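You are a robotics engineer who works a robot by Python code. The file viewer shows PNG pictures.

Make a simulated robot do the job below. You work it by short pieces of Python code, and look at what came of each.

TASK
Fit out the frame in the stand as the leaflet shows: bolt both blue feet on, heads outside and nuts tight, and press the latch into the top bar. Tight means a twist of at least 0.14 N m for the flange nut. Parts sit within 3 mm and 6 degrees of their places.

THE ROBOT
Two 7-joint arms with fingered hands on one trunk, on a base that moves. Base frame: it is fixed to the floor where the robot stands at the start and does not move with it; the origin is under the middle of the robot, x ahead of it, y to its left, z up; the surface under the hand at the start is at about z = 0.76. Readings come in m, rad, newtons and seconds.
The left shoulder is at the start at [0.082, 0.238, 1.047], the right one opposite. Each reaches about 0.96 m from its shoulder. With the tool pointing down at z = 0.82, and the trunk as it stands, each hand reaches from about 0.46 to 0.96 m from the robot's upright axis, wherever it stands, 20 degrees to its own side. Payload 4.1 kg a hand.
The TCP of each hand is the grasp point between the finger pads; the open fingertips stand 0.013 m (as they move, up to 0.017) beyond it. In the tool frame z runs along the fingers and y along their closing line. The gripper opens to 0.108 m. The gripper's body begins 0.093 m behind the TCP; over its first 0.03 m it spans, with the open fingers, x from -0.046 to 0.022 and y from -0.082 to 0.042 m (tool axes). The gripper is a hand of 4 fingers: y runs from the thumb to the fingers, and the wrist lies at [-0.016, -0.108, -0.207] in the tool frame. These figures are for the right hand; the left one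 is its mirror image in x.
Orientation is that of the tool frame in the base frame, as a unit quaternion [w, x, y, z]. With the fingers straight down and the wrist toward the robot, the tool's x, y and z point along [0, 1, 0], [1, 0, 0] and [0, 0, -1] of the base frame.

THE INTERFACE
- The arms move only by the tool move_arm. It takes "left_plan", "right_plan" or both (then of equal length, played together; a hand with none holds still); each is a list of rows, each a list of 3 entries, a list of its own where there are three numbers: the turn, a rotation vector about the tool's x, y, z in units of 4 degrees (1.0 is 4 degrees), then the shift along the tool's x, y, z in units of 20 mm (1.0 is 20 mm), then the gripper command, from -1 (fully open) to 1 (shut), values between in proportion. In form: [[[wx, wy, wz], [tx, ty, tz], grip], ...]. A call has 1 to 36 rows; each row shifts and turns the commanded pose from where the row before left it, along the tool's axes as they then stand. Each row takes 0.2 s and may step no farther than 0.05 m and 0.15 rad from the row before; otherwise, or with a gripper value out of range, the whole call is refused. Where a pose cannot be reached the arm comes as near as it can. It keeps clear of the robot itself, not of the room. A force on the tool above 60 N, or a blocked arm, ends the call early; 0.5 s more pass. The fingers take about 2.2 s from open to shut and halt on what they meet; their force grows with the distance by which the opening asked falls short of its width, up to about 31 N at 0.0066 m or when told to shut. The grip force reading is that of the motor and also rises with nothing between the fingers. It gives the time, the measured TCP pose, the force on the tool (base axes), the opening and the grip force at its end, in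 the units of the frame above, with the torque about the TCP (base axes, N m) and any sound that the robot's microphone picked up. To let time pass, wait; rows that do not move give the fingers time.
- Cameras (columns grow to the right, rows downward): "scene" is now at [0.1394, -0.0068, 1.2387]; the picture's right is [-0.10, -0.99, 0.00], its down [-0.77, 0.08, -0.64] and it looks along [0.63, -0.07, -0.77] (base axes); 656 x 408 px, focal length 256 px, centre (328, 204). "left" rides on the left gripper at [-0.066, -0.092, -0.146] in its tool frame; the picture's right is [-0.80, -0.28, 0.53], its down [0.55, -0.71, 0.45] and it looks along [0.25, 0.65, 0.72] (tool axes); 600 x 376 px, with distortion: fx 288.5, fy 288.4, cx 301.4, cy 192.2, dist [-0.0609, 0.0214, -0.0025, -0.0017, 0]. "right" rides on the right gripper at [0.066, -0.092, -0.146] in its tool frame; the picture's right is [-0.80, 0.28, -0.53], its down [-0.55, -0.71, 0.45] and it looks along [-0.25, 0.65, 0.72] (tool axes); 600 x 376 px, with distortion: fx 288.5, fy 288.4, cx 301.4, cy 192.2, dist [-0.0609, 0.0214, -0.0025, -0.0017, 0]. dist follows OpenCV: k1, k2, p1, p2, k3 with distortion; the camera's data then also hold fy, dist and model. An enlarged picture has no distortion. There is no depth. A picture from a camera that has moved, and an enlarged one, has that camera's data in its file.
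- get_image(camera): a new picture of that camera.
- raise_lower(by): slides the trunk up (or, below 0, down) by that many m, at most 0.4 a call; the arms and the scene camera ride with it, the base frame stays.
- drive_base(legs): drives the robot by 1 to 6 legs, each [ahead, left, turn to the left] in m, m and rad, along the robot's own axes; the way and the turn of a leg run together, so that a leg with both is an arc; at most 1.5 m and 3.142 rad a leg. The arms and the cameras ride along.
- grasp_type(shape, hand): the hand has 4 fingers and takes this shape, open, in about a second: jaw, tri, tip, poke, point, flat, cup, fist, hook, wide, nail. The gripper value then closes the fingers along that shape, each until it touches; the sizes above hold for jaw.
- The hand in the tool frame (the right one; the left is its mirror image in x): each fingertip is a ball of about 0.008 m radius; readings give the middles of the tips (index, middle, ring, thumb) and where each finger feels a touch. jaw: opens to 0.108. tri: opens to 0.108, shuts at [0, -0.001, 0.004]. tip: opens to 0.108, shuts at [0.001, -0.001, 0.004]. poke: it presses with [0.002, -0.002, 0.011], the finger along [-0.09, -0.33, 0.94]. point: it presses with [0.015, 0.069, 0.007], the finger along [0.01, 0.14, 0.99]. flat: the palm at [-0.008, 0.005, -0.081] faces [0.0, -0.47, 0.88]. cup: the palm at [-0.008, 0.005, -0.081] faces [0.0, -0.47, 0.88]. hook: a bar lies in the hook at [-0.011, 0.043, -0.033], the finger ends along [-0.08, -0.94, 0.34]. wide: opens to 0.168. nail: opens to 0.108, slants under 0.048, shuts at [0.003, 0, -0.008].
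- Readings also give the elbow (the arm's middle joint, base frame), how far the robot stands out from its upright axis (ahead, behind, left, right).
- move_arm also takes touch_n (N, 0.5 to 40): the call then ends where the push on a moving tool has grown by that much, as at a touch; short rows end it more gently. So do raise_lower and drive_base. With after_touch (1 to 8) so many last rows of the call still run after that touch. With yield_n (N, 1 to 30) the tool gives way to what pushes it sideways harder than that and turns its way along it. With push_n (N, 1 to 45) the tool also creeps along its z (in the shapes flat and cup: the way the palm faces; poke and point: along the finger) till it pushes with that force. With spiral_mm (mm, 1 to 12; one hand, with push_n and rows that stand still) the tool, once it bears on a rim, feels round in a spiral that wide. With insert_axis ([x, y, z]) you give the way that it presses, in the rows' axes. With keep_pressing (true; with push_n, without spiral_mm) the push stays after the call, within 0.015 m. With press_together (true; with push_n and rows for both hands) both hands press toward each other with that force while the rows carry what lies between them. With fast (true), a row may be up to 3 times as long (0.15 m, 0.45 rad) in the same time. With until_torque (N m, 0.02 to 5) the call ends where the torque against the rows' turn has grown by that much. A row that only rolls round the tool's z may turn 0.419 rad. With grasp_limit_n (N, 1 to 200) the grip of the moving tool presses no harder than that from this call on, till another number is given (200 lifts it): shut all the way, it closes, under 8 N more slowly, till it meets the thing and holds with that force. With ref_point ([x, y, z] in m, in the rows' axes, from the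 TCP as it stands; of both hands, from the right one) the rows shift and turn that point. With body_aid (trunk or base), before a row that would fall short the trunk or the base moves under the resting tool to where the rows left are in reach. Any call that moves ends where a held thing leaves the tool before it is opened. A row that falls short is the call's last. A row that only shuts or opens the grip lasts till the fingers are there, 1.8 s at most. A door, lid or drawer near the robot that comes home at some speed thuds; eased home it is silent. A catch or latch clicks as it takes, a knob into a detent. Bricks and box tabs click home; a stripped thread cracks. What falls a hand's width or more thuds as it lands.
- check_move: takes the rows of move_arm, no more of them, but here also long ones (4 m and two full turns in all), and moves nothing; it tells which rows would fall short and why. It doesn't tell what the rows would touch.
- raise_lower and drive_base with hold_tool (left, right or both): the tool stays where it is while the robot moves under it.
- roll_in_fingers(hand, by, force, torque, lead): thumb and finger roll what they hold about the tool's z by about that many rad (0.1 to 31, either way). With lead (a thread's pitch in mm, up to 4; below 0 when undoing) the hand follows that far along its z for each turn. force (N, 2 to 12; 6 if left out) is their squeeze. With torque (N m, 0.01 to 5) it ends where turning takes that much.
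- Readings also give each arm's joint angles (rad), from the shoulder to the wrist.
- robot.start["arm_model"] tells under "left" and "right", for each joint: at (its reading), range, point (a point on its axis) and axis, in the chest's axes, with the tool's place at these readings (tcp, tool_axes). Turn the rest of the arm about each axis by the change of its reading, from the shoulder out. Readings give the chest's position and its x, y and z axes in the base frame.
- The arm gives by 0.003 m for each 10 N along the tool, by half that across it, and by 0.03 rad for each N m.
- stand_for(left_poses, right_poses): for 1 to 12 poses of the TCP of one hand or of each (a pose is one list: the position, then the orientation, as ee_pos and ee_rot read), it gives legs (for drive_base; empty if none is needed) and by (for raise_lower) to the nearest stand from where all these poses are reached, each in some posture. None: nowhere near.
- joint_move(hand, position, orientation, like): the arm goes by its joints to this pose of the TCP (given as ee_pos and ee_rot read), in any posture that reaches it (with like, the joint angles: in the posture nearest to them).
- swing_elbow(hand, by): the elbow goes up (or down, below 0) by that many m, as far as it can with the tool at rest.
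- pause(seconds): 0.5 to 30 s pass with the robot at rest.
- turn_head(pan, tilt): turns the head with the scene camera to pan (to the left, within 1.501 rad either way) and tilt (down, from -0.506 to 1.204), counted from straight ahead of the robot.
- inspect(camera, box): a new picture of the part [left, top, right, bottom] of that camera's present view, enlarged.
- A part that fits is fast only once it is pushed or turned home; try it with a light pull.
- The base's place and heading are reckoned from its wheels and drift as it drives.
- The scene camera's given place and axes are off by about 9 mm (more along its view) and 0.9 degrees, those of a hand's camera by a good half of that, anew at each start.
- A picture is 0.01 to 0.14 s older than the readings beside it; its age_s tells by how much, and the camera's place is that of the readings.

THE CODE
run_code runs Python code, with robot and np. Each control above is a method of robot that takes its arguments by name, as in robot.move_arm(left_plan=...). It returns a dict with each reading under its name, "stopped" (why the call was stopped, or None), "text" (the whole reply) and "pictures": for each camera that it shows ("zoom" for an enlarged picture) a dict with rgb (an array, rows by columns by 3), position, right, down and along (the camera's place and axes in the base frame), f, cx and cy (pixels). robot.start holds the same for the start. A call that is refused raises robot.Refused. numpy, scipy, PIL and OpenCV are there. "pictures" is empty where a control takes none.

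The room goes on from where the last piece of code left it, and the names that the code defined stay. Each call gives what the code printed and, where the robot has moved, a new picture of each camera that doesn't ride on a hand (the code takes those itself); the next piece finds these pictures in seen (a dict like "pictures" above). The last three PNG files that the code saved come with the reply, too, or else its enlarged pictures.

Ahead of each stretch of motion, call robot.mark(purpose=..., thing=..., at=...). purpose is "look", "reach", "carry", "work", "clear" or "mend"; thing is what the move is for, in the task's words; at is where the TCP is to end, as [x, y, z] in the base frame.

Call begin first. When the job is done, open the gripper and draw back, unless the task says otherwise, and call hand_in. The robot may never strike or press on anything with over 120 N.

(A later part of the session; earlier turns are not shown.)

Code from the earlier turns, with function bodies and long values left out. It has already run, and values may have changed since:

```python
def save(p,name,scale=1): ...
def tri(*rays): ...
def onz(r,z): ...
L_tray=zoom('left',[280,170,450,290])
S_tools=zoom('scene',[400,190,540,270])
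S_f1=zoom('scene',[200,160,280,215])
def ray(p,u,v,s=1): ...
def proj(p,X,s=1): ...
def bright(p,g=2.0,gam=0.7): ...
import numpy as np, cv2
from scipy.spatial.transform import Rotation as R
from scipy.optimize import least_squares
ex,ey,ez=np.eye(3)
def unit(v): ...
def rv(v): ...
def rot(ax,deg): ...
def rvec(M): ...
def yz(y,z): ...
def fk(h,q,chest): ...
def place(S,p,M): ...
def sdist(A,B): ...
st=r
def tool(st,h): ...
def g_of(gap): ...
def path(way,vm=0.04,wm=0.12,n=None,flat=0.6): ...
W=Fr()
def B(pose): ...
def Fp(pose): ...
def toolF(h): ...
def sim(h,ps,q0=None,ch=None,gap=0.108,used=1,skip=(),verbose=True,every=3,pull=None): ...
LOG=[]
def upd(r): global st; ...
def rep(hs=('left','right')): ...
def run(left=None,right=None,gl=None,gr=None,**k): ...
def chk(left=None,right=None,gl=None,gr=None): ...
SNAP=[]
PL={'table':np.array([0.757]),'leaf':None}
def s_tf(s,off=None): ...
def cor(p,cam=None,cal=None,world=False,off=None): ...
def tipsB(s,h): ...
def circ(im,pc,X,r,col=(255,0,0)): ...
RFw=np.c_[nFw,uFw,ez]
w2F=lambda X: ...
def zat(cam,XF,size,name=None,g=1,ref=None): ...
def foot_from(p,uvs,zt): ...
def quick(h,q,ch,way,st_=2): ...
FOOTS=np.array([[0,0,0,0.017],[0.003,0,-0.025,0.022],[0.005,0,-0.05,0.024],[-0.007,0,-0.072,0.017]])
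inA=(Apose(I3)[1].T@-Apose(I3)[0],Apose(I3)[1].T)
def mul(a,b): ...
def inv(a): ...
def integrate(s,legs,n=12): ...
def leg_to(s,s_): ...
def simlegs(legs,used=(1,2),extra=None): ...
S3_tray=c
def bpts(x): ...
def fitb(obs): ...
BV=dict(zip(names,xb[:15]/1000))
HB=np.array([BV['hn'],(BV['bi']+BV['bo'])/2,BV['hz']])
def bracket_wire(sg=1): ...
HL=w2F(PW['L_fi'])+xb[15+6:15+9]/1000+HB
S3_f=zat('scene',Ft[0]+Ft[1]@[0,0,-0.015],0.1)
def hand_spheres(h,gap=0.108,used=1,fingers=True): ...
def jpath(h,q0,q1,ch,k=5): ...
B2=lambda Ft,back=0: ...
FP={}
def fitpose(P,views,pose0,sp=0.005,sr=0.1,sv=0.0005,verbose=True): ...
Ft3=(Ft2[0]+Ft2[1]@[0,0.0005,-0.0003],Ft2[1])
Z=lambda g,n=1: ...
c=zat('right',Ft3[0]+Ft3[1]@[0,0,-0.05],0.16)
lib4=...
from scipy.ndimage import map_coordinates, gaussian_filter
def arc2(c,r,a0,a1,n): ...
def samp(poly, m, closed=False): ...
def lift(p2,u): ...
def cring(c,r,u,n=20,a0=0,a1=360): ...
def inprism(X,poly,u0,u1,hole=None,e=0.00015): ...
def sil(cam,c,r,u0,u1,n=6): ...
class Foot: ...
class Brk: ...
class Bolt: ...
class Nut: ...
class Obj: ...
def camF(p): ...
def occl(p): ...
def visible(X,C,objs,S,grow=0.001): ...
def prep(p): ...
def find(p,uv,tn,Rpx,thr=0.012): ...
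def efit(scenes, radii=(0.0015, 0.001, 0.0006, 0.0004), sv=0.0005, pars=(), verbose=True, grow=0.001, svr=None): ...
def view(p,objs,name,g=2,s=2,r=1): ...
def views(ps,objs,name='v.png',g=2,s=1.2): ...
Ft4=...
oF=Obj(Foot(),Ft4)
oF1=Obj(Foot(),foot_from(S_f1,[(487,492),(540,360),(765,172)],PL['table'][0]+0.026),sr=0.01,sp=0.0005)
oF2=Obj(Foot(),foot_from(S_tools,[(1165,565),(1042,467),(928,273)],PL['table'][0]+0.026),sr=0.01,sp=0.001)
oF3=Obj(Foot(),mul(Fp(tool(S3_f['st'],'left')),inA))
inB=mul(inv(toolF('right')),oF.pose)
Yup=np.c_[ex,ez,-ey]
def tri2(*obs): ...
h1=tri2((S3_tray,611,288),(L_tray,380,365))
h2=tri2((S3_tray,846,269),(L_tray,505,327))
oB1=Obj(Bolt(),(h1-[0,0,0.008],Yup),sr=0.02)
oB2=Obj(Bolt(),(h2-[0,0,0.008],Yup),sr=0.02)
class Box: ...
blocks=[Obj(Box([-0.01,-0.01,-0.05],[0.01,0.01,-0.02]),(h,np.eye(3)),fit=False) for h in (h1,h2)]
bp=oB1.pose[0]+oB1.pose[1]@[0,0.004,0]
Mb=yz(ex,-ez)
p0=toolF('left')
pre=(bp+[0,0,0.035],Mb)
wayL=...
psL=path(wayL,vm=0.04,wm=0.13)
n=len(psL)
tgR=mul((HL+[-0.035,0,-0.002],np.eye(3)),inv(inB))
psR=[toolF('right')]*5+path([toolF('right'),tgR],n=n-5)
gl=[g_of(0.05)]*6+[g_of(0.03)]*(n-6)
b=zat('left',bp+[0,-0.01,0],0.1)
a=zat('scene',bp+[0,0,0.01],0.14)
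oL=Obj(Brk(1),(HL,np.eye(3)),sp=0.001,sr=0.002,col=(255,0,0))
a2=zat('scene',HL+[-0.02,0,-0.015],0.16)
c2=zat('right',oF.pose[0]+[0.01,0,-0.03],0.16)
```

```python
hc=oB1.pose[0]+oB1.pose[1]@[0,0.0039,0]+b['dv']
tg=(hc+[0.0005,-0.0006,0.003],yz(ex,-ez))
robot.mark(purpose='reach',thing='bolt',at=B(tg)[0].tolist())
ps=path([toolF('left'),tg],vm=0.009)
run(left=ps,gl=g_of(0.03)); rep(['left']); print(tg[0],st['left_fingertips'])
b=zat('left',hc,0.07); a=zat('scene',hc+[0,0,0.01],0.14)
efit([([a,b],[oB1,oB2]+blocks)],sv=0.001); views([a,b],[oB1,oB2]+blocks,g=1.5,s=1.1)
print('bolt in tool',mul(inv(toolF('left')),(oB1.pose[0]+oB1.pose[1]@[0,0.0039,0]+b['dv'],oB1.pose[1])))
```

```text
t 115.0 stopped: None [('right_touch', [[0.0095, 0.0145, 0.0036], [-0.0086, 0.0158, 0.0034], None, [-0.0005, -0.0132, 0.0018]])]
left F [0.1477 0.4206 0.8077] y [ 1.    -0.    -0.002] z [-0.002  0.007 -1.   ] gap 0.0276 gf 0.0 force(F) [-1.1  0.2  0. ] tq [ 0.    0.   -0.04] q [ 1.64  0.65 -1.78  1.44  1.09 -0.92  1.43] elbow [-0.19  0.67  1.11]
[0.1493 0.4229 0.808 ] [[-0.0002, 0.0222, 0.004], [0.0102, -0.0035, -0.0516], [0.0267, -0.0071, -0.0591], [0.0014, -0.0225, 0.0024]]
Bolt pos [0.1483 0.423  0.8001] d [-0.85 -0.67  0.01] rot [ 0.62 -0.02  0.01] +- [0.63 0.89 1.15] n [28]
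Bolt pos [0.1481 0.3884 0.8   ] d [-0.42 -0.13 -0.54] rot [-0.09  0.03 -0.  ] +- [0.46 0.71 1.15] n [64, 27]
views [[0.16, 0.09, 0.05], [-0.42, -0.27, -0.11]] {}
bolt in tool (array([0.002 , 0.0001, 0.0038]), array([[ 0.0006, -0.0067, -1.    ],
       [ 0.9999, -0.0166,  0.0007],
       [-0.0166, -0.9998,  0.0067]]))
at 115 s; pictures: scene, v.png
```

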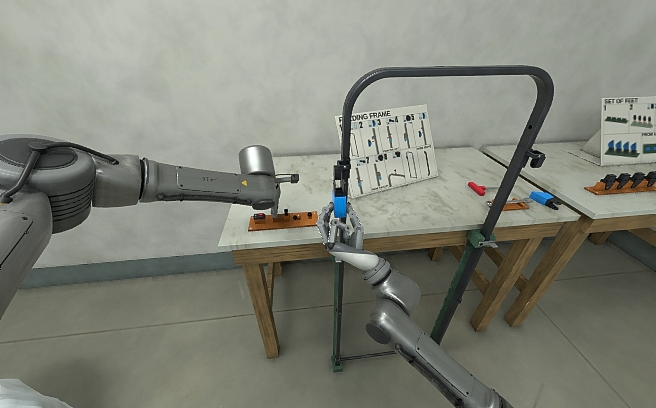

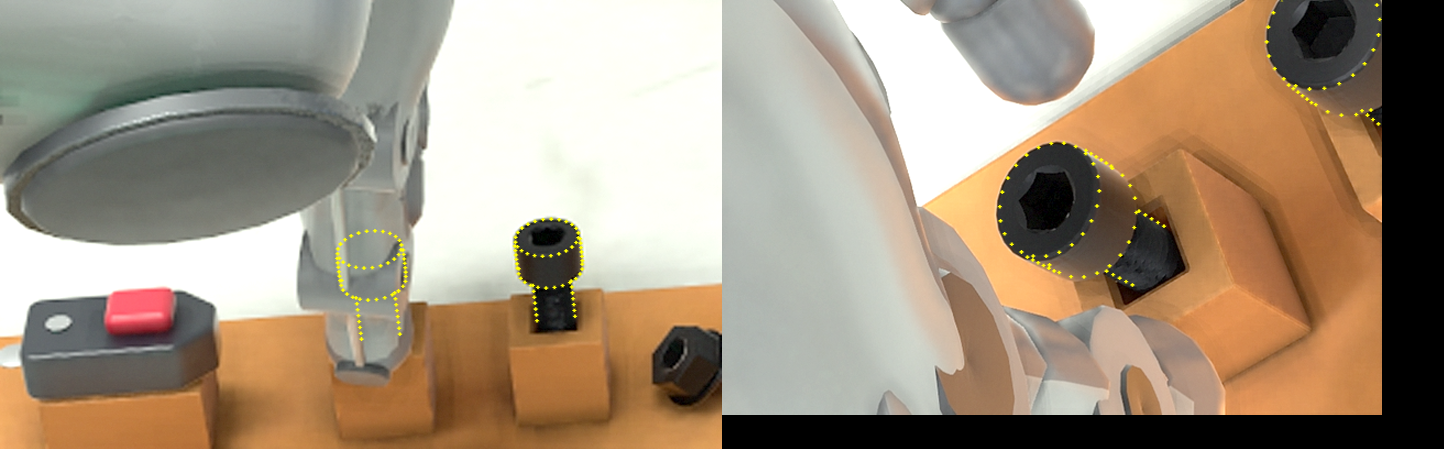

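```python
def step(h,d=(0,0,0),w=(0,0,0),n=1,g=1):
    M=toolF(h)[1]; return [[(np.degrees(M.T@np.array(w,float))/4/n).tolist(),(M.T@np.array(d,float)/0.02/n).tolist(),float(g)] for _ in range(n)]
upd(robot.move_arm(left_plan=step('left',[0,0.0014,0],[-0.005,0,0],g=g_of(0.02))+Z(1),grasp_limit_n=20)); rep(['left']); print(st['left_fingertips'])
b=zat('left',hc,0.07)
efit([([b],[oB1,oB2]+blocks)],sv=0.001); view(b,[oB1,oB2]+blocks,'b.png',g=1.5)
print('bolt in tool',mul(inv(toolF('left')),(oB1.pose[0]+oB1.pose[1]@[0,0.0039,0]+b['dv'],oB1.pose[1])))
```

```text
t 116.7 stopped: None [('right_touch', [[0.009, 0.0143, 0.004], [-0.0089, 0.0153, 0.0035], None, [0.0004, -0.0131, 0.0022]])]
left F [0.1474 0.4175 0.81  ] y [ 1.    -0.006 -0.004] z [-0.004 -0.005 -1.   ] gap 0.0087 gf 19.9 force(F) [ -2.5 -10.1  -0.2] tq [-0.02  0.    0.  ] q [ 1.64  0.66 -1.78  1.45  1.1  -0.91  1.43] elbow [-0.2   0.67  1.11]
[[-0.0043, 0.0028, 0.0009], [0.01, -0.0043, -0.056], [0.0265, -0.0074, -0.0656], [-0.0015, -0.0045, 0.0003]]
Bolt pos [0.1483 0.423  0.8001] d [0. 0. 0.] rot [0. 0. 0.] +- [1.15 1.15 1.15] n []
Bolt pos [0.1485 0.3885 0.8016] d [0.4  0.13 1.56] rot [ 0.51 -0.13  0.01] +- [0.58 0.85 1.15] n [31]
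views [[0.04, 0.01, 0.17]] {}
bolt in tool (array([0.0054, 0.0009, 0.0058]), array([[ 0.006 , -0.0184, -0.9998],
       [ 0.9998, -0.0177,  0.0064],
       [-0.0179, -0.9997,  0.0183]]))
at 117 s; pictures: scene, b.png
```

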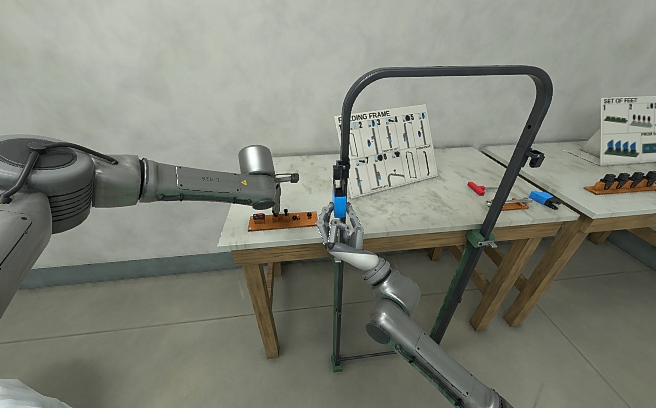

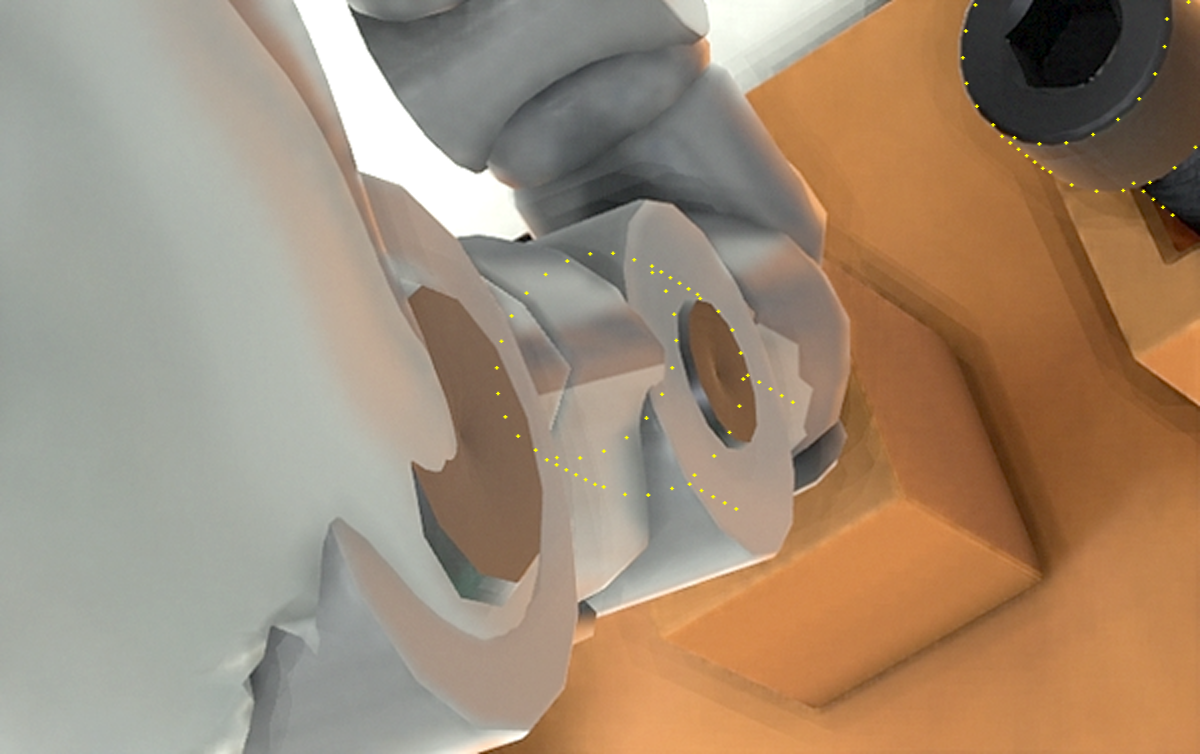

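```python
print(st['text'])
a=zat('scene',hc+[0,0,0.0],0.08); view(a,[oB1,oB2]+blocks,'a.png',g=1.5)
c=zat('right',hc+[0,0,0.0],0.12,'c.png',1.5)
```

```text
t: 116.7
left_ee_pos: [0.6661, 0.4549, 0.81]
left_ee_rot: [0.0, 0.802, 0.597, -0.003]
left_force: [-5.2, -9.0, -0.2]
left_torque: [-0.02, 0.01, 0.0]
left_finger_gap: 0.0087
left_grip_force: 19.9
left_shape: tip
left_fingertips: [[-0.0043, 0.0028, 0.0009], [0.01, -0.0043, -0.056], [0.0265, -0.0074, -0.0656], [-0.0015, -0.0045, 0.0003]]
left_joint angles: [1.639, 0.656, -1.777, 1.447, 1.096, -0.908, 1.431]
left_elbow: [0.4088, 0.7965, 1.1116]
right_ee_pos: [0.4413, 0.346, 0.9329]
right_ee_rot: [0.913, 0.059, 0.379, -0.14]
right_force: [0.9, -0.1, -0.1]
right_torque: [-0.01, 0.03, 0.02]
right_finger_gap: 0.0217
right_grip_force: 28.2
right_shape: tri
right_fingertips: [[0.0096, 0.02, 0.0036], [-0.0092, 0.0188, 0.0041], [-0.0273, -0.0045, -0.0703], [0.0006, -0.0184, 0.0014]]
right_touch: [[0.009, 0.0143, 0.004], [-0.0089, 0.0153, 0.0035], -, [0.0004, -0.0131, 0.0022]]
right_joint angles: [0.227, 0.429, -0.574, 2.059, 0.552, 0.216, -2.147]
right_elbow: [-0.0587, 0.1997, 0.7047]
left joints allow a turn about the tool's z of: [1.396, -1.222]
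trunk travel left (down, up): [-0.549, 0.391]
robot x, y, heading: [-0.1262, 0.6191, -0.3]
stands out: [0.852, 0.289, 0.408, 0.458]
chest position: [-0.1224, 0.6169, 1.0416]
chest axes: [[0.9556, -0.2947, -0.0038], [0.2947, 0.9556, 0.0013], [0.0033, -0.0024, 1.0]]
head pan, tilt: [-0.101, 0.602]
at 117 s; pictures: a.png, c.png
```

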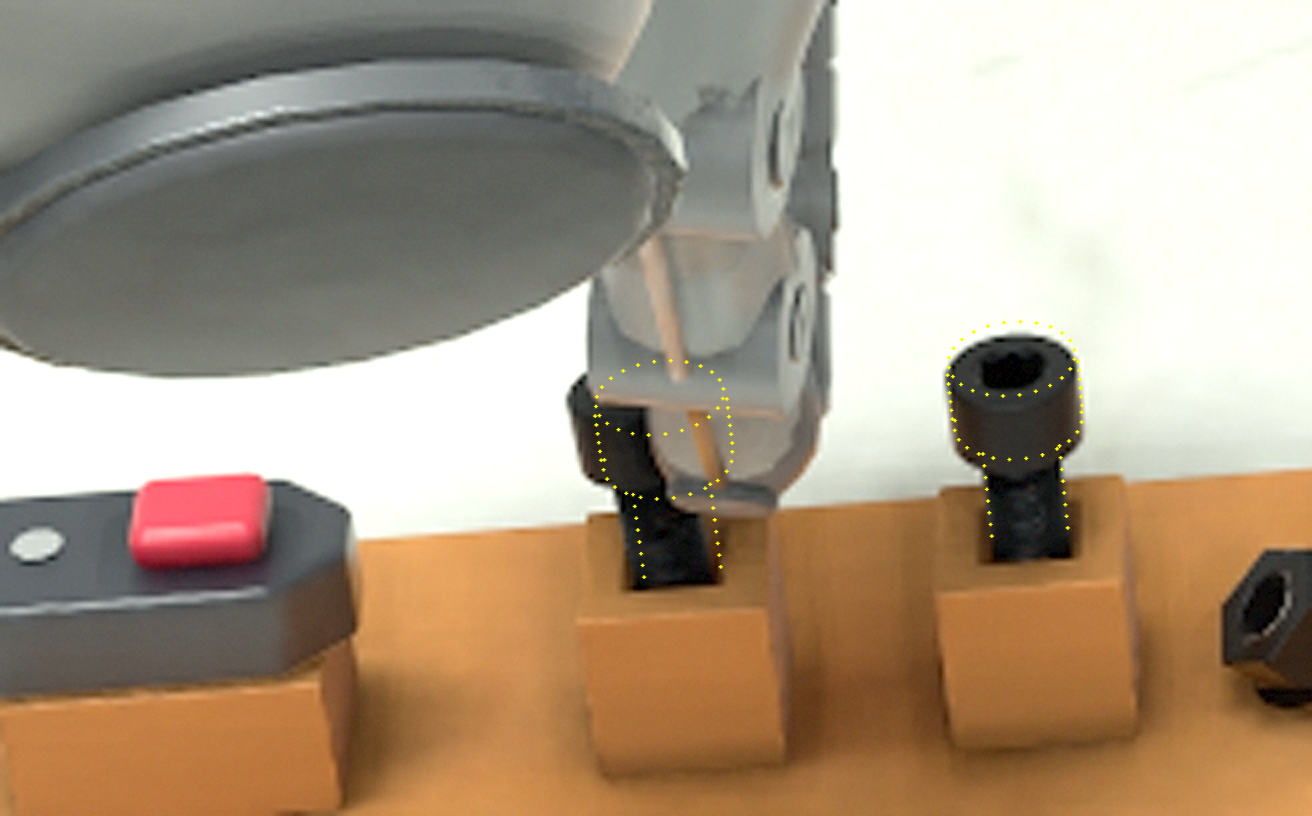

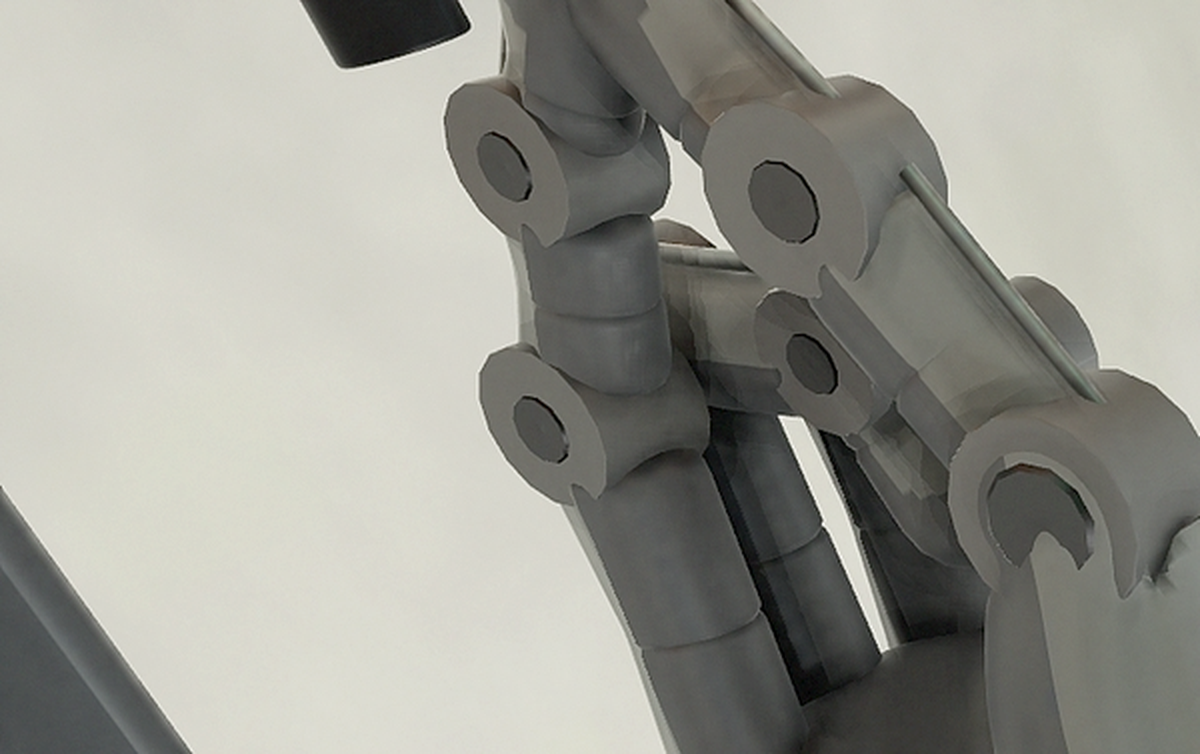

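```python
robot.mark(purpose='mend',thing='bolt',at=B(tg)[0].tolist())
upd(robot.move_arm(left_plan=Z(g_of(0.021)),grasp_limit_n=6)); rep(['left']); print(st['left_fingertips'])
def tipov(p,h,im,s=2,ks=(0,3),r=0.007):
    pc=cor(p); q=dict(pc); q.update(f=pc['f']*s,cx=pc['cx']*s,cy=pc['cy']*s)
    for k in ks: circ(im,q,tipsB(p['st'],h)[k]+W.R@p.get('dv',np.zeros(3))*0,r,(255,0,0))
    return im
b=zat('left',hc,0.07); a=zat('scene',hc+[0,0,0.0],0.08); c=zat('right',hc+[0,0,0.0],0.1)
for p,nm in ((a,'a.png'),(b,'b.png'),(c,'c.png')): save(tipov(p,'left',view(p,[oB1,oB2]+blocks,None,g=1.5)),nm)
```

```text
t 119.3 stopped: None [('right_touch', [[0.0102, 0.0145, 0.0045], [-0.0082, 0.0153, 0.0042], None, [-0.0006, -0.0122, 0.0019]])]
left F [0.1473 0.415  0.8103] y [ 1.    -0.006 -0.002] z [-0.002 -0.006 -1.   ] gap 0.0239 gf 0.1 force(F) [0.2 0.2 0.2] tq [-0.04  0.02  0.01] q [ 1.64  0.65 -1.77  1.44  1.1  -0.91  1.43] elbow [-0.19  0.67  1.11]
[[-0.0014, 0.0179, 0.0037], [0.0094, -0.0042, -0.0522], [0.0274, -0.0086, -0.0606], [0.0011, -0.0194, 0.0032]]
at 119 s; pictures: scene, a.png, b.png, c.png
```

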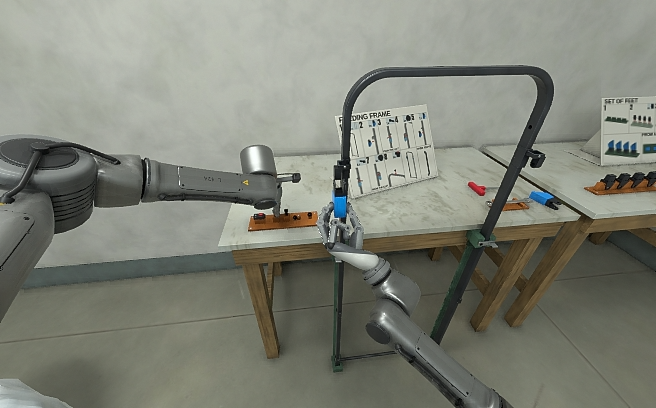

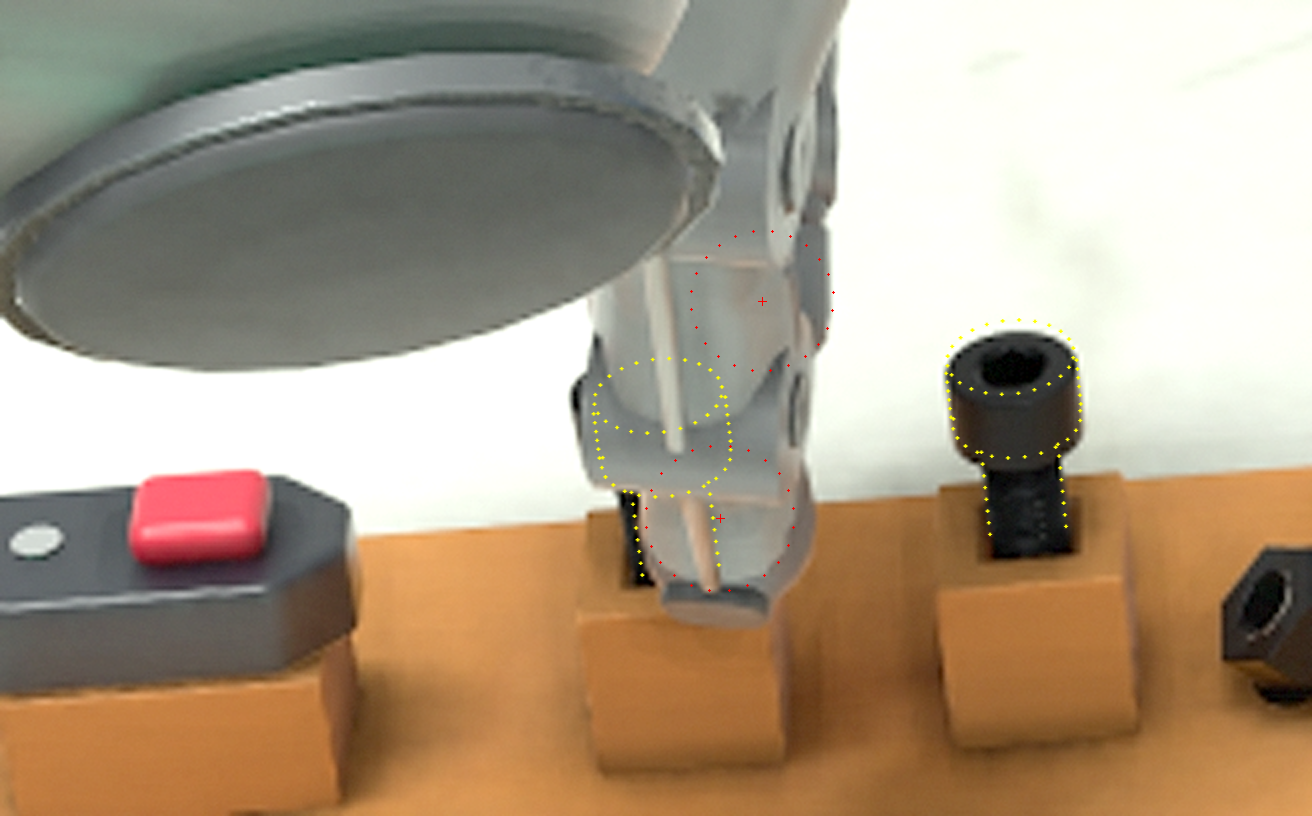

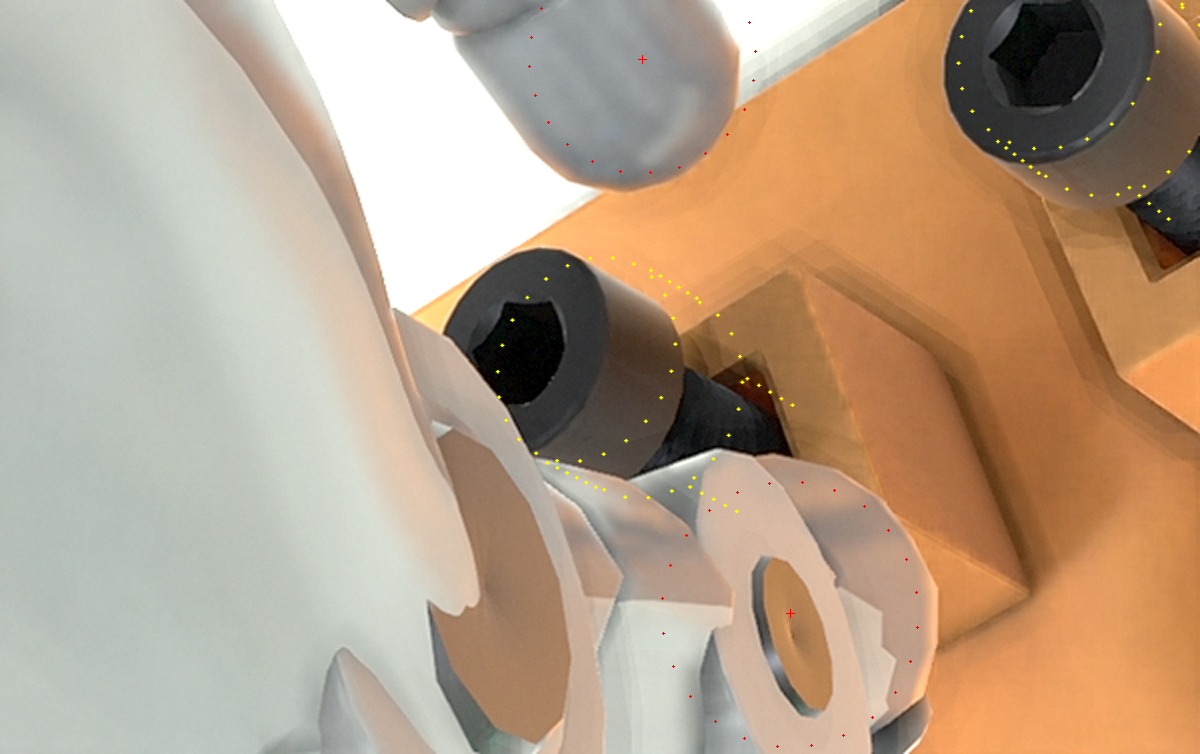

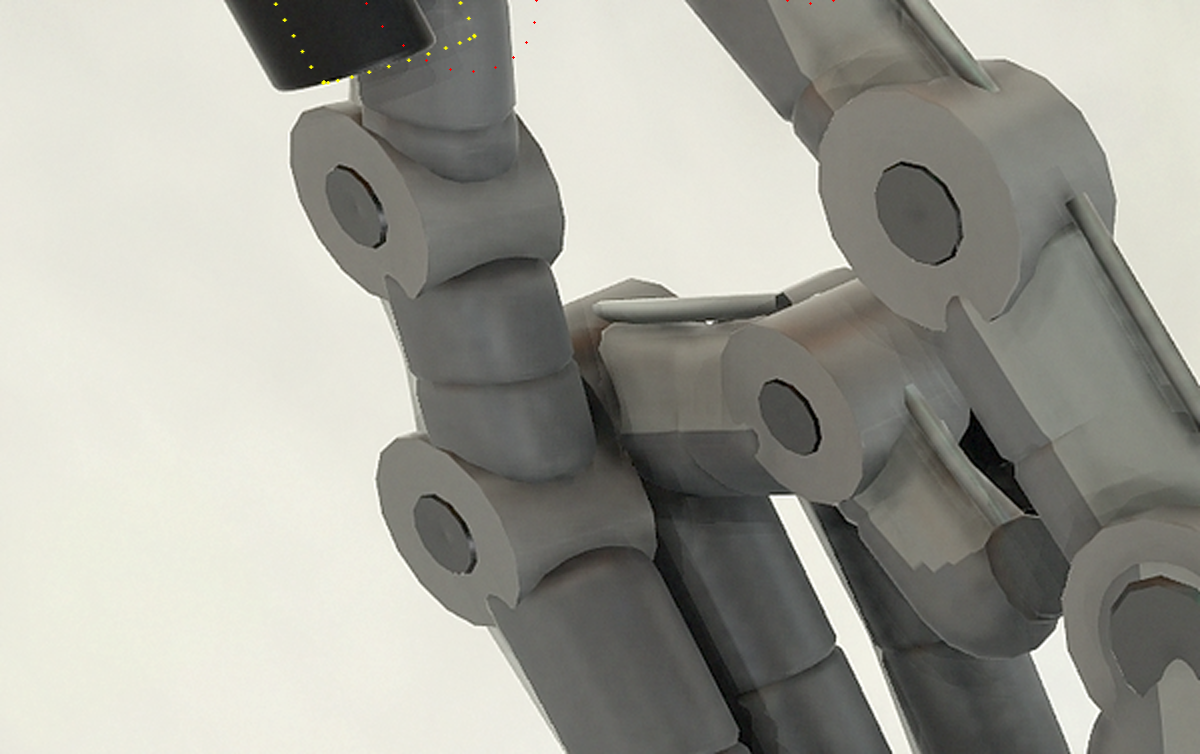

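```python
for l in LOG[-9:]:
    o=[]
    for h in ('left','right'):
        p,M=Fp(tool(l,h)); o+=[(p*1000).round(1),(rvec(M@toolF(h)[1].T)*1000).round(1)]
    print(l['t'],*o,np.array(l['left_joint angles']),l['chest position'])
print(LOG[-2]['text'][:200]); print(LOG[-1]['text'][:200])
```

```text
95.2 [-100.5  314.6  934.8] [  599.7 -1654.2 -1355.6] [-166.4  -30.7  977. ] [1884.3 1646.8 -764.1] [ 1.52   0.96  -1.932  2.028 -1.419 -0.857  1.578] [-0.1221, 0.6181, 1.0422]
102.3 [-100.6  315.1  934.9] [  599.7 -1654.2 -1355.6] [-126.3  265.9  890.5] [-156.3  272.5 1044.5] [ 1.522  0.962 -1.932  2.032 -1.417 -0.855  1.576] [-0.1227, 0.6188, 1.0405]
104.2 [-100.1  314.3  935.5] [  599.7 -1654.2 -1355.6] [-103.1  298.9  913.2] [-154.5  250.9 1035.4] [ 1.522  0.962 -1.932  2.032 -1.417 -0.857  1.574] [-0.1225, 0.6188, 1.0405]
105.9 [-99.7 314.1 935.5] [  599.7 -1654.2 -1355.6] [-103.3  299.   913. ] [-154.5  250.9 1035.4] [ 1.522  0.96  -1.932  2.03  -1.417 -0.855  1.576] [-0.1224, 0.6188, 1.0405]
108.5 [-143.9  340.2  935.1] [  599.7 -1654.2 -1355.6] [-103.   298.8  913. ] [-154.5  250.9 1035.4] [ 1.501  1.045 -1.969  2.176 -1.424 -0.887  1.485] [-0.1214, 0.6187, 1.0393]
113.5 [151.2 426.2 836.8] [ 1.6 -1.2  8.8] [-37.1 252.1 933.1] [-1.8 -0.2  0.8] [ 1.681  0.679 -1.775  1.454  1.147 -0.92   1.398] [-0.1211, 0.6187, 1.0426]
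115.0 [147.7 420.6 807.7] [12.8  0.4  5.6] [-37.3 252.  932.9] [0. 0. 0.] [ 1.641  0.654 -1.782  1.445  1.091 -0.915  1.431] [-0.121, 0.6184, 1.0426]
116.7 [147.4 417.5 810. ] [ 1.2  1.6 -0. ] [-37.8 249.8 932.9] [0. 0. 0.] [ 1.639  0.656 -1.777  1.447  1.096 -0.908  1.431] [-0.1224, 0.6169, 1.0416]
119.3 [147.3 415.  810.3] [0. 0. 0.] [-37.7 249.6 933.1] [0. 0. 0.] [ 1.639  0.649 -1.773  1.445  1.096 -0.913  1.431] [-0.1219, 0.6181, 1.0409]
t: 116.7
left_ee_pos: [0.6661, 0.4549, 0.81]
left_ee_rot: [0.0, 0.802, 0.597, -0.003]
left_force: [-5.2, -9.0, -0.2]
left_torque: [-0.02, 0.01, 0.0]
left_finger_gap: 0.0087
left_grip_force: 19.9
left_
t: 119.3
left_ee_pos: [0.6653, 0.4525, 0.8103]
left_ee_rot: [0.001, 0.802, 0.597, -0.003]
left_force: [0.2, 0.1, 0.2]
left_mean force: [-0.33, -0.28, 0.01]
left_torque: [-0.03, 0.03, 0.01]
left_finger
at 119 s; pictures: none, as the robot has not moved
```

```python
print([l['robot x, y, heading'] for l in LOG[-5:]])
oB1.pose=(np.array([0.1483,0.4255,0.8]),rot(ex,-4.5)@Yup); oB1.sr=0.05; oB2.pose=(np.array([0.1484,0.3885,0.8002]),Yup)
efit([([a,b],[oB1,oB2]+blocks)],sv=0.001,radii=(0.002,0.0015,0.001,0.0006,0.0004),grow=-0.001); print(oB1.pose[1][:,1])
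view(b,[oB1,oB2]+blocks,'b.png',g=1.5)
print('bolt in tool',mul(inv(toolF('left')),(oB1.pose[0]+oB1.pose[1]@[0,0.0039,0]+b['dv'],oB1.pose[1])))
```

```text
[[-0.1261, 0.6193, -0.3], [-0.1261, 0.6193, -0.3], [-0.1261, 0.6193, -0.3], [-0.1262, 0.6191, -0.3], [-0.1261, 0.6193, -0.3]]
Bolt pos [0.1493 0.4252 0.8003] d [ 0.99 -0.29  0.28] rot [ 1.14  0.32 -0.03] +- [0.68 2.2  2.86] n [28, 15]
Bolt pos [0.1478 0.389  0.8009] d [-0.62  0.48  0.74] rot [ 0.23 -0.26 -0.  ] +- [0.35 0.64 1.15] n [66, 36]
views [[-0.12, -0.53, -0.32], [0.3, 0.51, 0.47]] {}
[0.0056 0.0585 0.9983]
bolt in tool (array([0.011 , 0.0023, 0.0056]), array([[ 0.0057,  0.0526, -0.9986],
       [ 1.    ,  0.0033,  0.0059],
       [ 0.0036, -0.9986, -0.0525]]))
at 119 s; pictures: b.png
```

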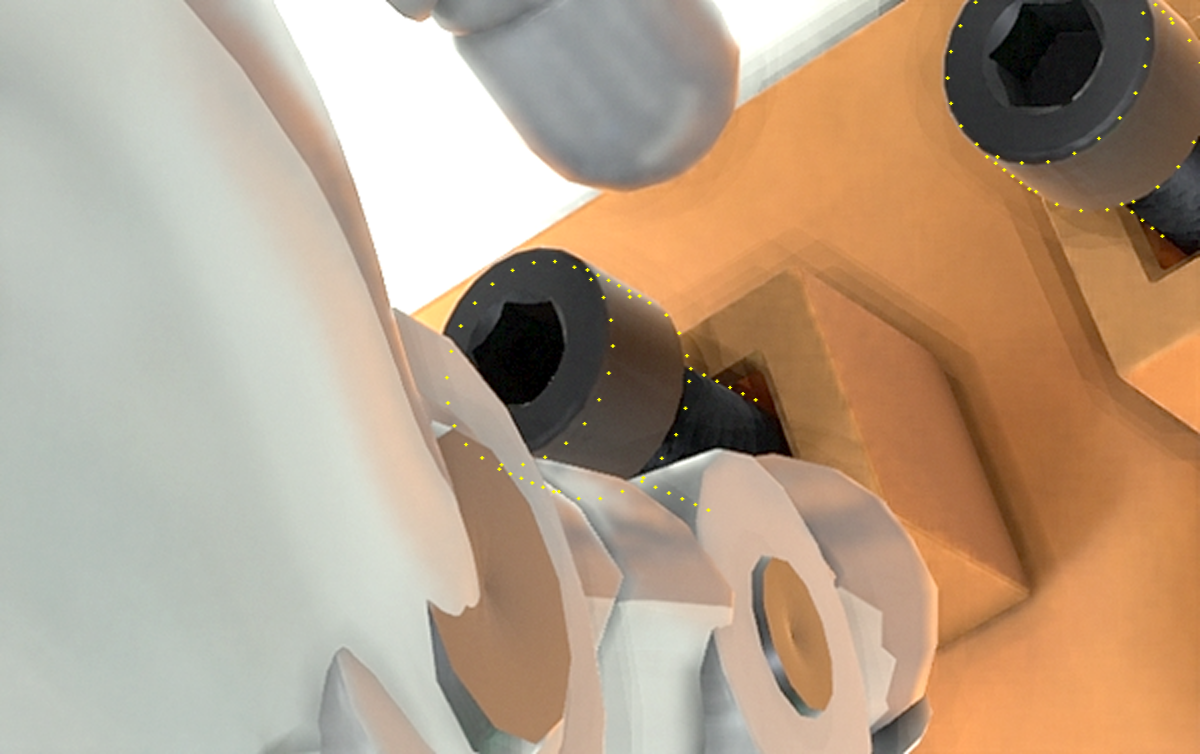

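```python
pc=camF(b); top=onz(ray(pc,522,350,2),0.8003+0.0077+0.0005); print(top)
ax=unit(top-np.array([0.1475,0.4225,0.7675])); print(ax)
def fromY(ax,ref=ex): ax=unit(ax); x=unit(ref-ax*(ref@ax)); return np.c_[x,ax,np.cross(x,ax)]
oB1.pose=(top-ax*0.0077-b['dv'],fromY(ax)); oB1.sr=0.02
efit([([a,b],[oB1,oB2]+blocks)],sv=0.001,radii=(0.0006,0.0004),grow=-0.001); print(oB1.pose[1][:,1])
view(b,[oB1,oB2]+blocks,'b.png',g=1.5,s=1)
hc=oB1.pose[0]+oB1.pose[1]@[0,0.0039,0]+b['dv']; M=yz(ex,-unit(oB1.pose[1][:,1]+ez))
tg=(hc-M@[0.0003,-0.0007,0.0032],M); print(tg)
ps=path([toolF('left'),tg],n=3)
run(left=ps,gl=g_of(0.021)); rep(['left']); print(st['left_fingertips'])
b=zat('left',hc,0.07); a=zat('scene',hc,0.08)
efit([([a,b],[oB1,oB2]+blocks)],sv=0.001,radii=(0.0015,0.001,0.0006,0.0004),grow=-0.001)
for p,nm in ((a,'a.png'),(b,'b.png')): save(tipov(p,'left',view(p,[oB1,oB2]+blocks,None,g=1.5)),nm)
print('bolt in tool',mul(inv(toolF('left')),(oB1.pose[0]+oB1.pose[1]@[0,0.0039,0]+b['dv'],oB1.pose[1])))
```

```text
[0.1506 0.4263 0.8085]
[0.0743 0.0927 0.9929]
Bolt pos [0.1497 0.4252 0.8007] d [0.04 0.08 0.3 ] rot [ 1.23  0.45 -0.13] +- [0.55 0.94 1.14] n [29, 15]
Bolt pos [0.1477 0.3889 0.8011] d [-0.05 -0.09  0.2 ] rot [ 0.1  -0.27 -0.  ] +- [0.36 0.64 1.15] n [64, 36]
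views [[-0.14, -0.46, -0.46], [0.15, 0.47, 0.55]] {}
[0.0822 0.0712 0.9941]
(array([0.151 , 0.4257, 0.8083]), array([[ 0.    ,  0.9992, -0.0412],
       [ 0.9994, -0.0015, -0.0357],
       [-0.0357, -0.0412, -0.9985]]))
t 120.4 stopped: None [('right_touch', [[0.0101, 0.0142, 0.0036], [-0.0083, 0.0151, 0.0038], None, [0.0005, -0.0122, 0.0025]])]
left F [0.1525 0.4315 0.808 ] y [ 0.999 -0.004 -0.038] z [-0.038 -0.027 -0.999] gap 0.0235 gf 0.0 force(F) [-0.8  0.3  0.7] tq [-0.   -0.02 -0.04] q [ 1.63  0.67 -1.76  1.41  1.16 -0.89  1.36] elbow [-0.2   0.68  1.11]
[[-0.0003, 0.0181, 0.0037], [0.0089, -0.0038, -0.0508], [0.0274, -0.0086, -0.0606], [0.0011, -0.0194, 0.0032]]
Bolt pos [0.1492 0.4247 0.801 ] d [-0.55 -0.44  0.32] rot [ 0.45 -0.27 -0.02] +- [0.41 0.68 1.14] n [37, 53]
Bolt pos [0.1475 0.3885 0.8014] d [-0.27 -0.44  0.28] rot [-0.35 -0.31 -0.01] +- [0.39 0.71 1.15] n [66, 20]
views [[-0.32, -0.01, -0.43], [0.15, -0.15, 0.54]] {}
bolt in tool (array([-0.0066, -0.0028,  0.0029]), array([[-0.0024,  0.0369, -0.9993],
       [ 0.9992,  0.0399, -0.0009],
       [ 0.0398, -0.9985, -0.0369]]))
at 120 s; pictures: scene, a.png, b.png
```

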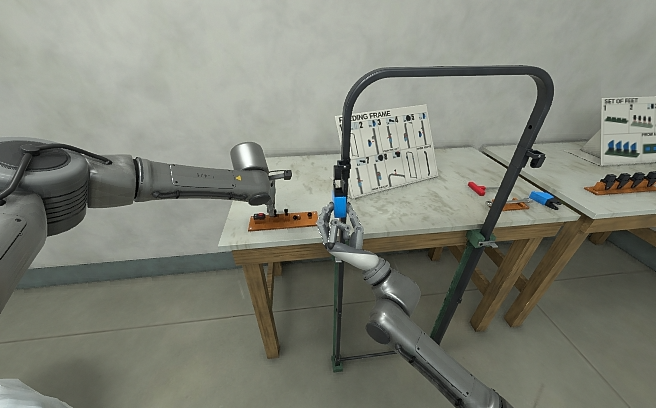

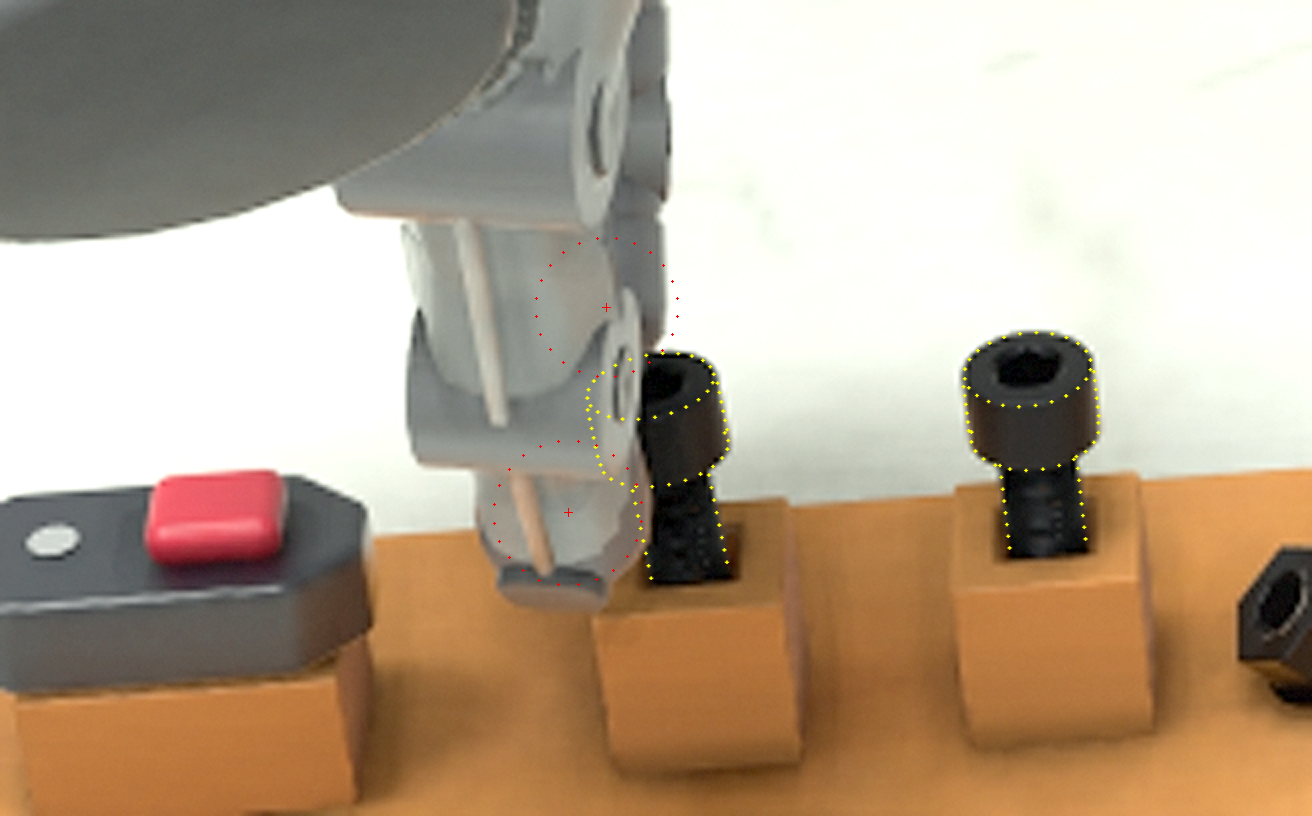

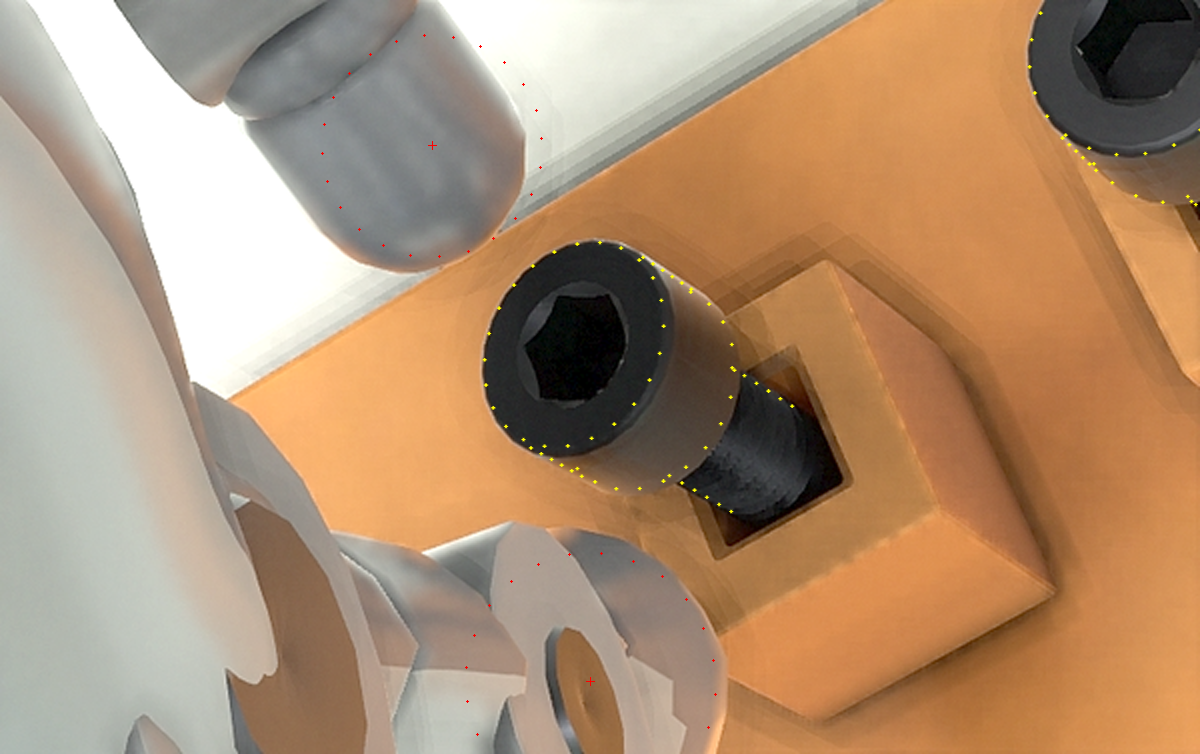

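```python
for l in LOG[-6:]:
    print(l['t'],(Fp(tool(l,'right'))[0]*1000).round(1),l['right_joint angles'],np.array(l['chest axes'])[0],np.array(l['chest axes'])[2],l['chest position'])
    ch_=Fp((l['chest position'],np.linalg.svd(np.array(l['chest axes']).T)[0]@np.linalg.svd(np.array(l['chest axes']).T)[2]))
    print('     fk-read',[((fk(h,np.array(l[h+'_joint angles']),ch_)[0]-Fp(tool(l,h))[0])*1000).round(1) for h in ('left','right')])
```

```text
108.5 [-103.   298.8  913. ] [0.876, 0.997, -1.363, 1.819, 0.382, 1.021, -1.138] [ 0.9558 -0.294  -0.004 ] [ 0.0038 -0.0014  1.    ] [-0.1214, 0.6187, 1.0393]
     fk-read [array([-2.5, -0.4,  3.4]), array([-2.2, -1.1,  3.9])]
113.5 [-37.1 252.1 933.1] [0.227, 0.428, -0.574, 2.059, 0.552, 0.216, -2.147] [ 0.9558 -0.2941 -0.0041] [ 0.0039 -0.0013  1.    ] [-0.1211, 0.6187, 1.0426]
     fk-read [array([-2.5, -1.7,  4.6]), array([-2.5, -2.4,  2.6])]
115.0 [-37.3 252.  932.9] [0.227, 0.429, -0.574, 2.061, 0.552, 0.216, -2.147] [ 0.9558 -0.294  -0.0043] [ 0.004  -0.0016  1.    ] [-0.121, 0.6184, 1.0426]
     fk-read [array([-0.8, -0.4,  6.1]), array([-2.8, -2.4,  3.5])]
116.7 [-37.8 249.8 932.9] [0.227, 0.429, -0.574, 2.059, 0.552, 0.216, -2.147] [ 0.9556 -0.2947 -0.0038] [ 0.0033 -0.0024  1.    ] [-0.1224, 0.6169, 1.0416]
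     fk-read [array([-2.2, -1.7,  3.4]), array([-2.6, -2.6,  1.8])]
119.3 [-37.7 249.6 933.1] [0.227, 0.429, -0.574, 2.061, 0.552, 0.216, -2.147] [ 0.9558 -0.294  -0.0043] [ 0.004  -0.0016  1.    ] [-0.1219, 0.6181, 1.0409]
     fk-read [array([-2.9, -1.8,  2.1]), array([-3.1, -0.6,  1.6])]
120.4 [-37.7 249.7 933.1] [0.227, 0.429, -0.574, 2.061, 0.552, 0.216, -2.147] [ 0.9558 -0.2941 -0.0043] [ 0.004  -0.0015  1.    ] [-0.1219, 0.6181, 1.0409]
     fk-read [array([-2.4, -0.3,  4.1]), array([-3.1, -0.8,  1.6])]
at 120 s; pictures: none, as the robot has not moved
```

```python
def coarse(p,objs,sel=None,rng_=0.006,stp=0.0003,grow=0.001):
    # best common shift of the objects across this view (F axes)
    pc=camF(p); S=occl(p); lg=prep(p); U=[];N=[];Wt=[]; dv=p.get('dv0',np.zeros(3))
    for o in (sel or [o for o in objs if o.fit]):
        Xl,Tl,w=o.m.edges((pc['position']-dv-o.pose[0])@o.pose[1]); X=Xl@o.pose[1].T+o.pose[0]; ok=visible(X,pc['position']-dv,objs,S,grow)
        uv=proj(pc,X+dv); tn=proj(pc,X+dv+Tl@o.pose[1].T*1e-4)-uv; tn/=np.linalg.norm(tn,axis=1,keepdims=True)+1e-12
        U.append(uv[ok]); N.append(np.c_[-tn[ok,1],tn[ok,0]]); Wt.append(w[ok]); z=((X-pc['position'])@pc['along']).mean()
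    U=np.vstack(U); N=np.vstack(N); Wt=np.concatenate(Wt); mpp=z/pc['f']; sg=max(0.7,0.00025/mpp)
    gx=[gaussian_filter(c,sg,order=(0,1))*sg for c in lg]; gy=[gaussian_filter(c,sg,order=(1,0))*sg for c in lg]
    g=np.arange(-rng_,rng_+1e-9,stp)/mpp; D=np.array([(i,j) for i in g for j in g]); Q=U[None]+D[:,None]-0.5; G=0; T=0
    for a_,b_ in zip(gx,gy):
        ax_=map_coordinates(a_,[Q[...,1],Q[...,0]],order=1); ay_=map_coordinates(b_,[Q[...,1],Q[...,0]],order=1)
        G=G+(ax_*N[:,0]+ay_*N[:,1])**2; T=T+ax_**2+ay_**2
    sc=(np.tanh(np.sqrt(G/3)/0.06)*(G/(T+1e-9))**4*Wt).sum(1)/Wt.sum(); k=sc.argmax()
    return (D[k,0]*pc['right']+D[k,1]*pc['down'])*mpp+dv, sc[k]
src=open('lib4.py').read()
src=src.replace("x=np.zeros(no+nv+len(pk)); Cs=","x=np.zeros(no+nv+len(pk)); x[no:no+nv]=np.concatenate([p.get('dv0',np.zeros(3)) for p,_ in V]); SV=np.repeat([p.get('sv',sv) for p,_ in V],3); Cs=").replace("x[no:no+nv]/sv","x[no:no+nv]/SV")
i0=src.index('def efit'); i1=src.index('def view('); exec(src[i0:i1]); open('lib4.py','w').write(src)
oL.pose=(HL,np.eye(3)); oF.pose=mul(toolF('right'),inB)
a2=zat('scene',HL+[-0.02,0,-0.015],0.16); c2=zat('right',oF.pose[0]+[0.01,0,-0.03],0.16)
for p in (a2,c2): print(coarse(p,[oF,oL],[oF]),coarse(p,[oF,oL],[oL]))
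for p in (a,b,c2):
    s=p['st']; h=p['cam']
    if h!='scene': x,M=tool(s,h); print(h,(p['position']-x)@M)
for p in SNAP[:13]:
    if p['cam']!='scene': x,M=tool(p['st'],p['cam']); print(p['cam'],(p['position']-x)@M)
```

```text
(array([-0.0004,  0.0025, -0.001 ]), np.float64(0.6270918691735874)) (array([0., 0., 0.]), np.float64(0.6515164235982746))
(array([ 0.0049, -0.0002, -0.0023]), np.float64(0.3484270175192144)) (array([-0.0004, -0.0014,  0.0015]), np.float64(0.854563050345975))
left [-0.0652 -0.093  -0.1483]
right [ 0.0673 -0.0912 -0.1448]
left [-0.0647 -0.0921 -0.1457]
right [ 0.0679 -0.0897 -0.1479]
right [ 0.0645 -0.0898 -0.1484]
left [-0.0648 -0.092  -0.1479]
right [ 0.0641 -0.0891 -0.1469]
left [-0.0648 -0.0915 -0.1458]
left [-0.0665 -0.0915 -0.1444]
right [ 0.0663 -0.0903 -0.1449]
at 120 s; pictures: 266_zoom.png, 268_zoom.png
```

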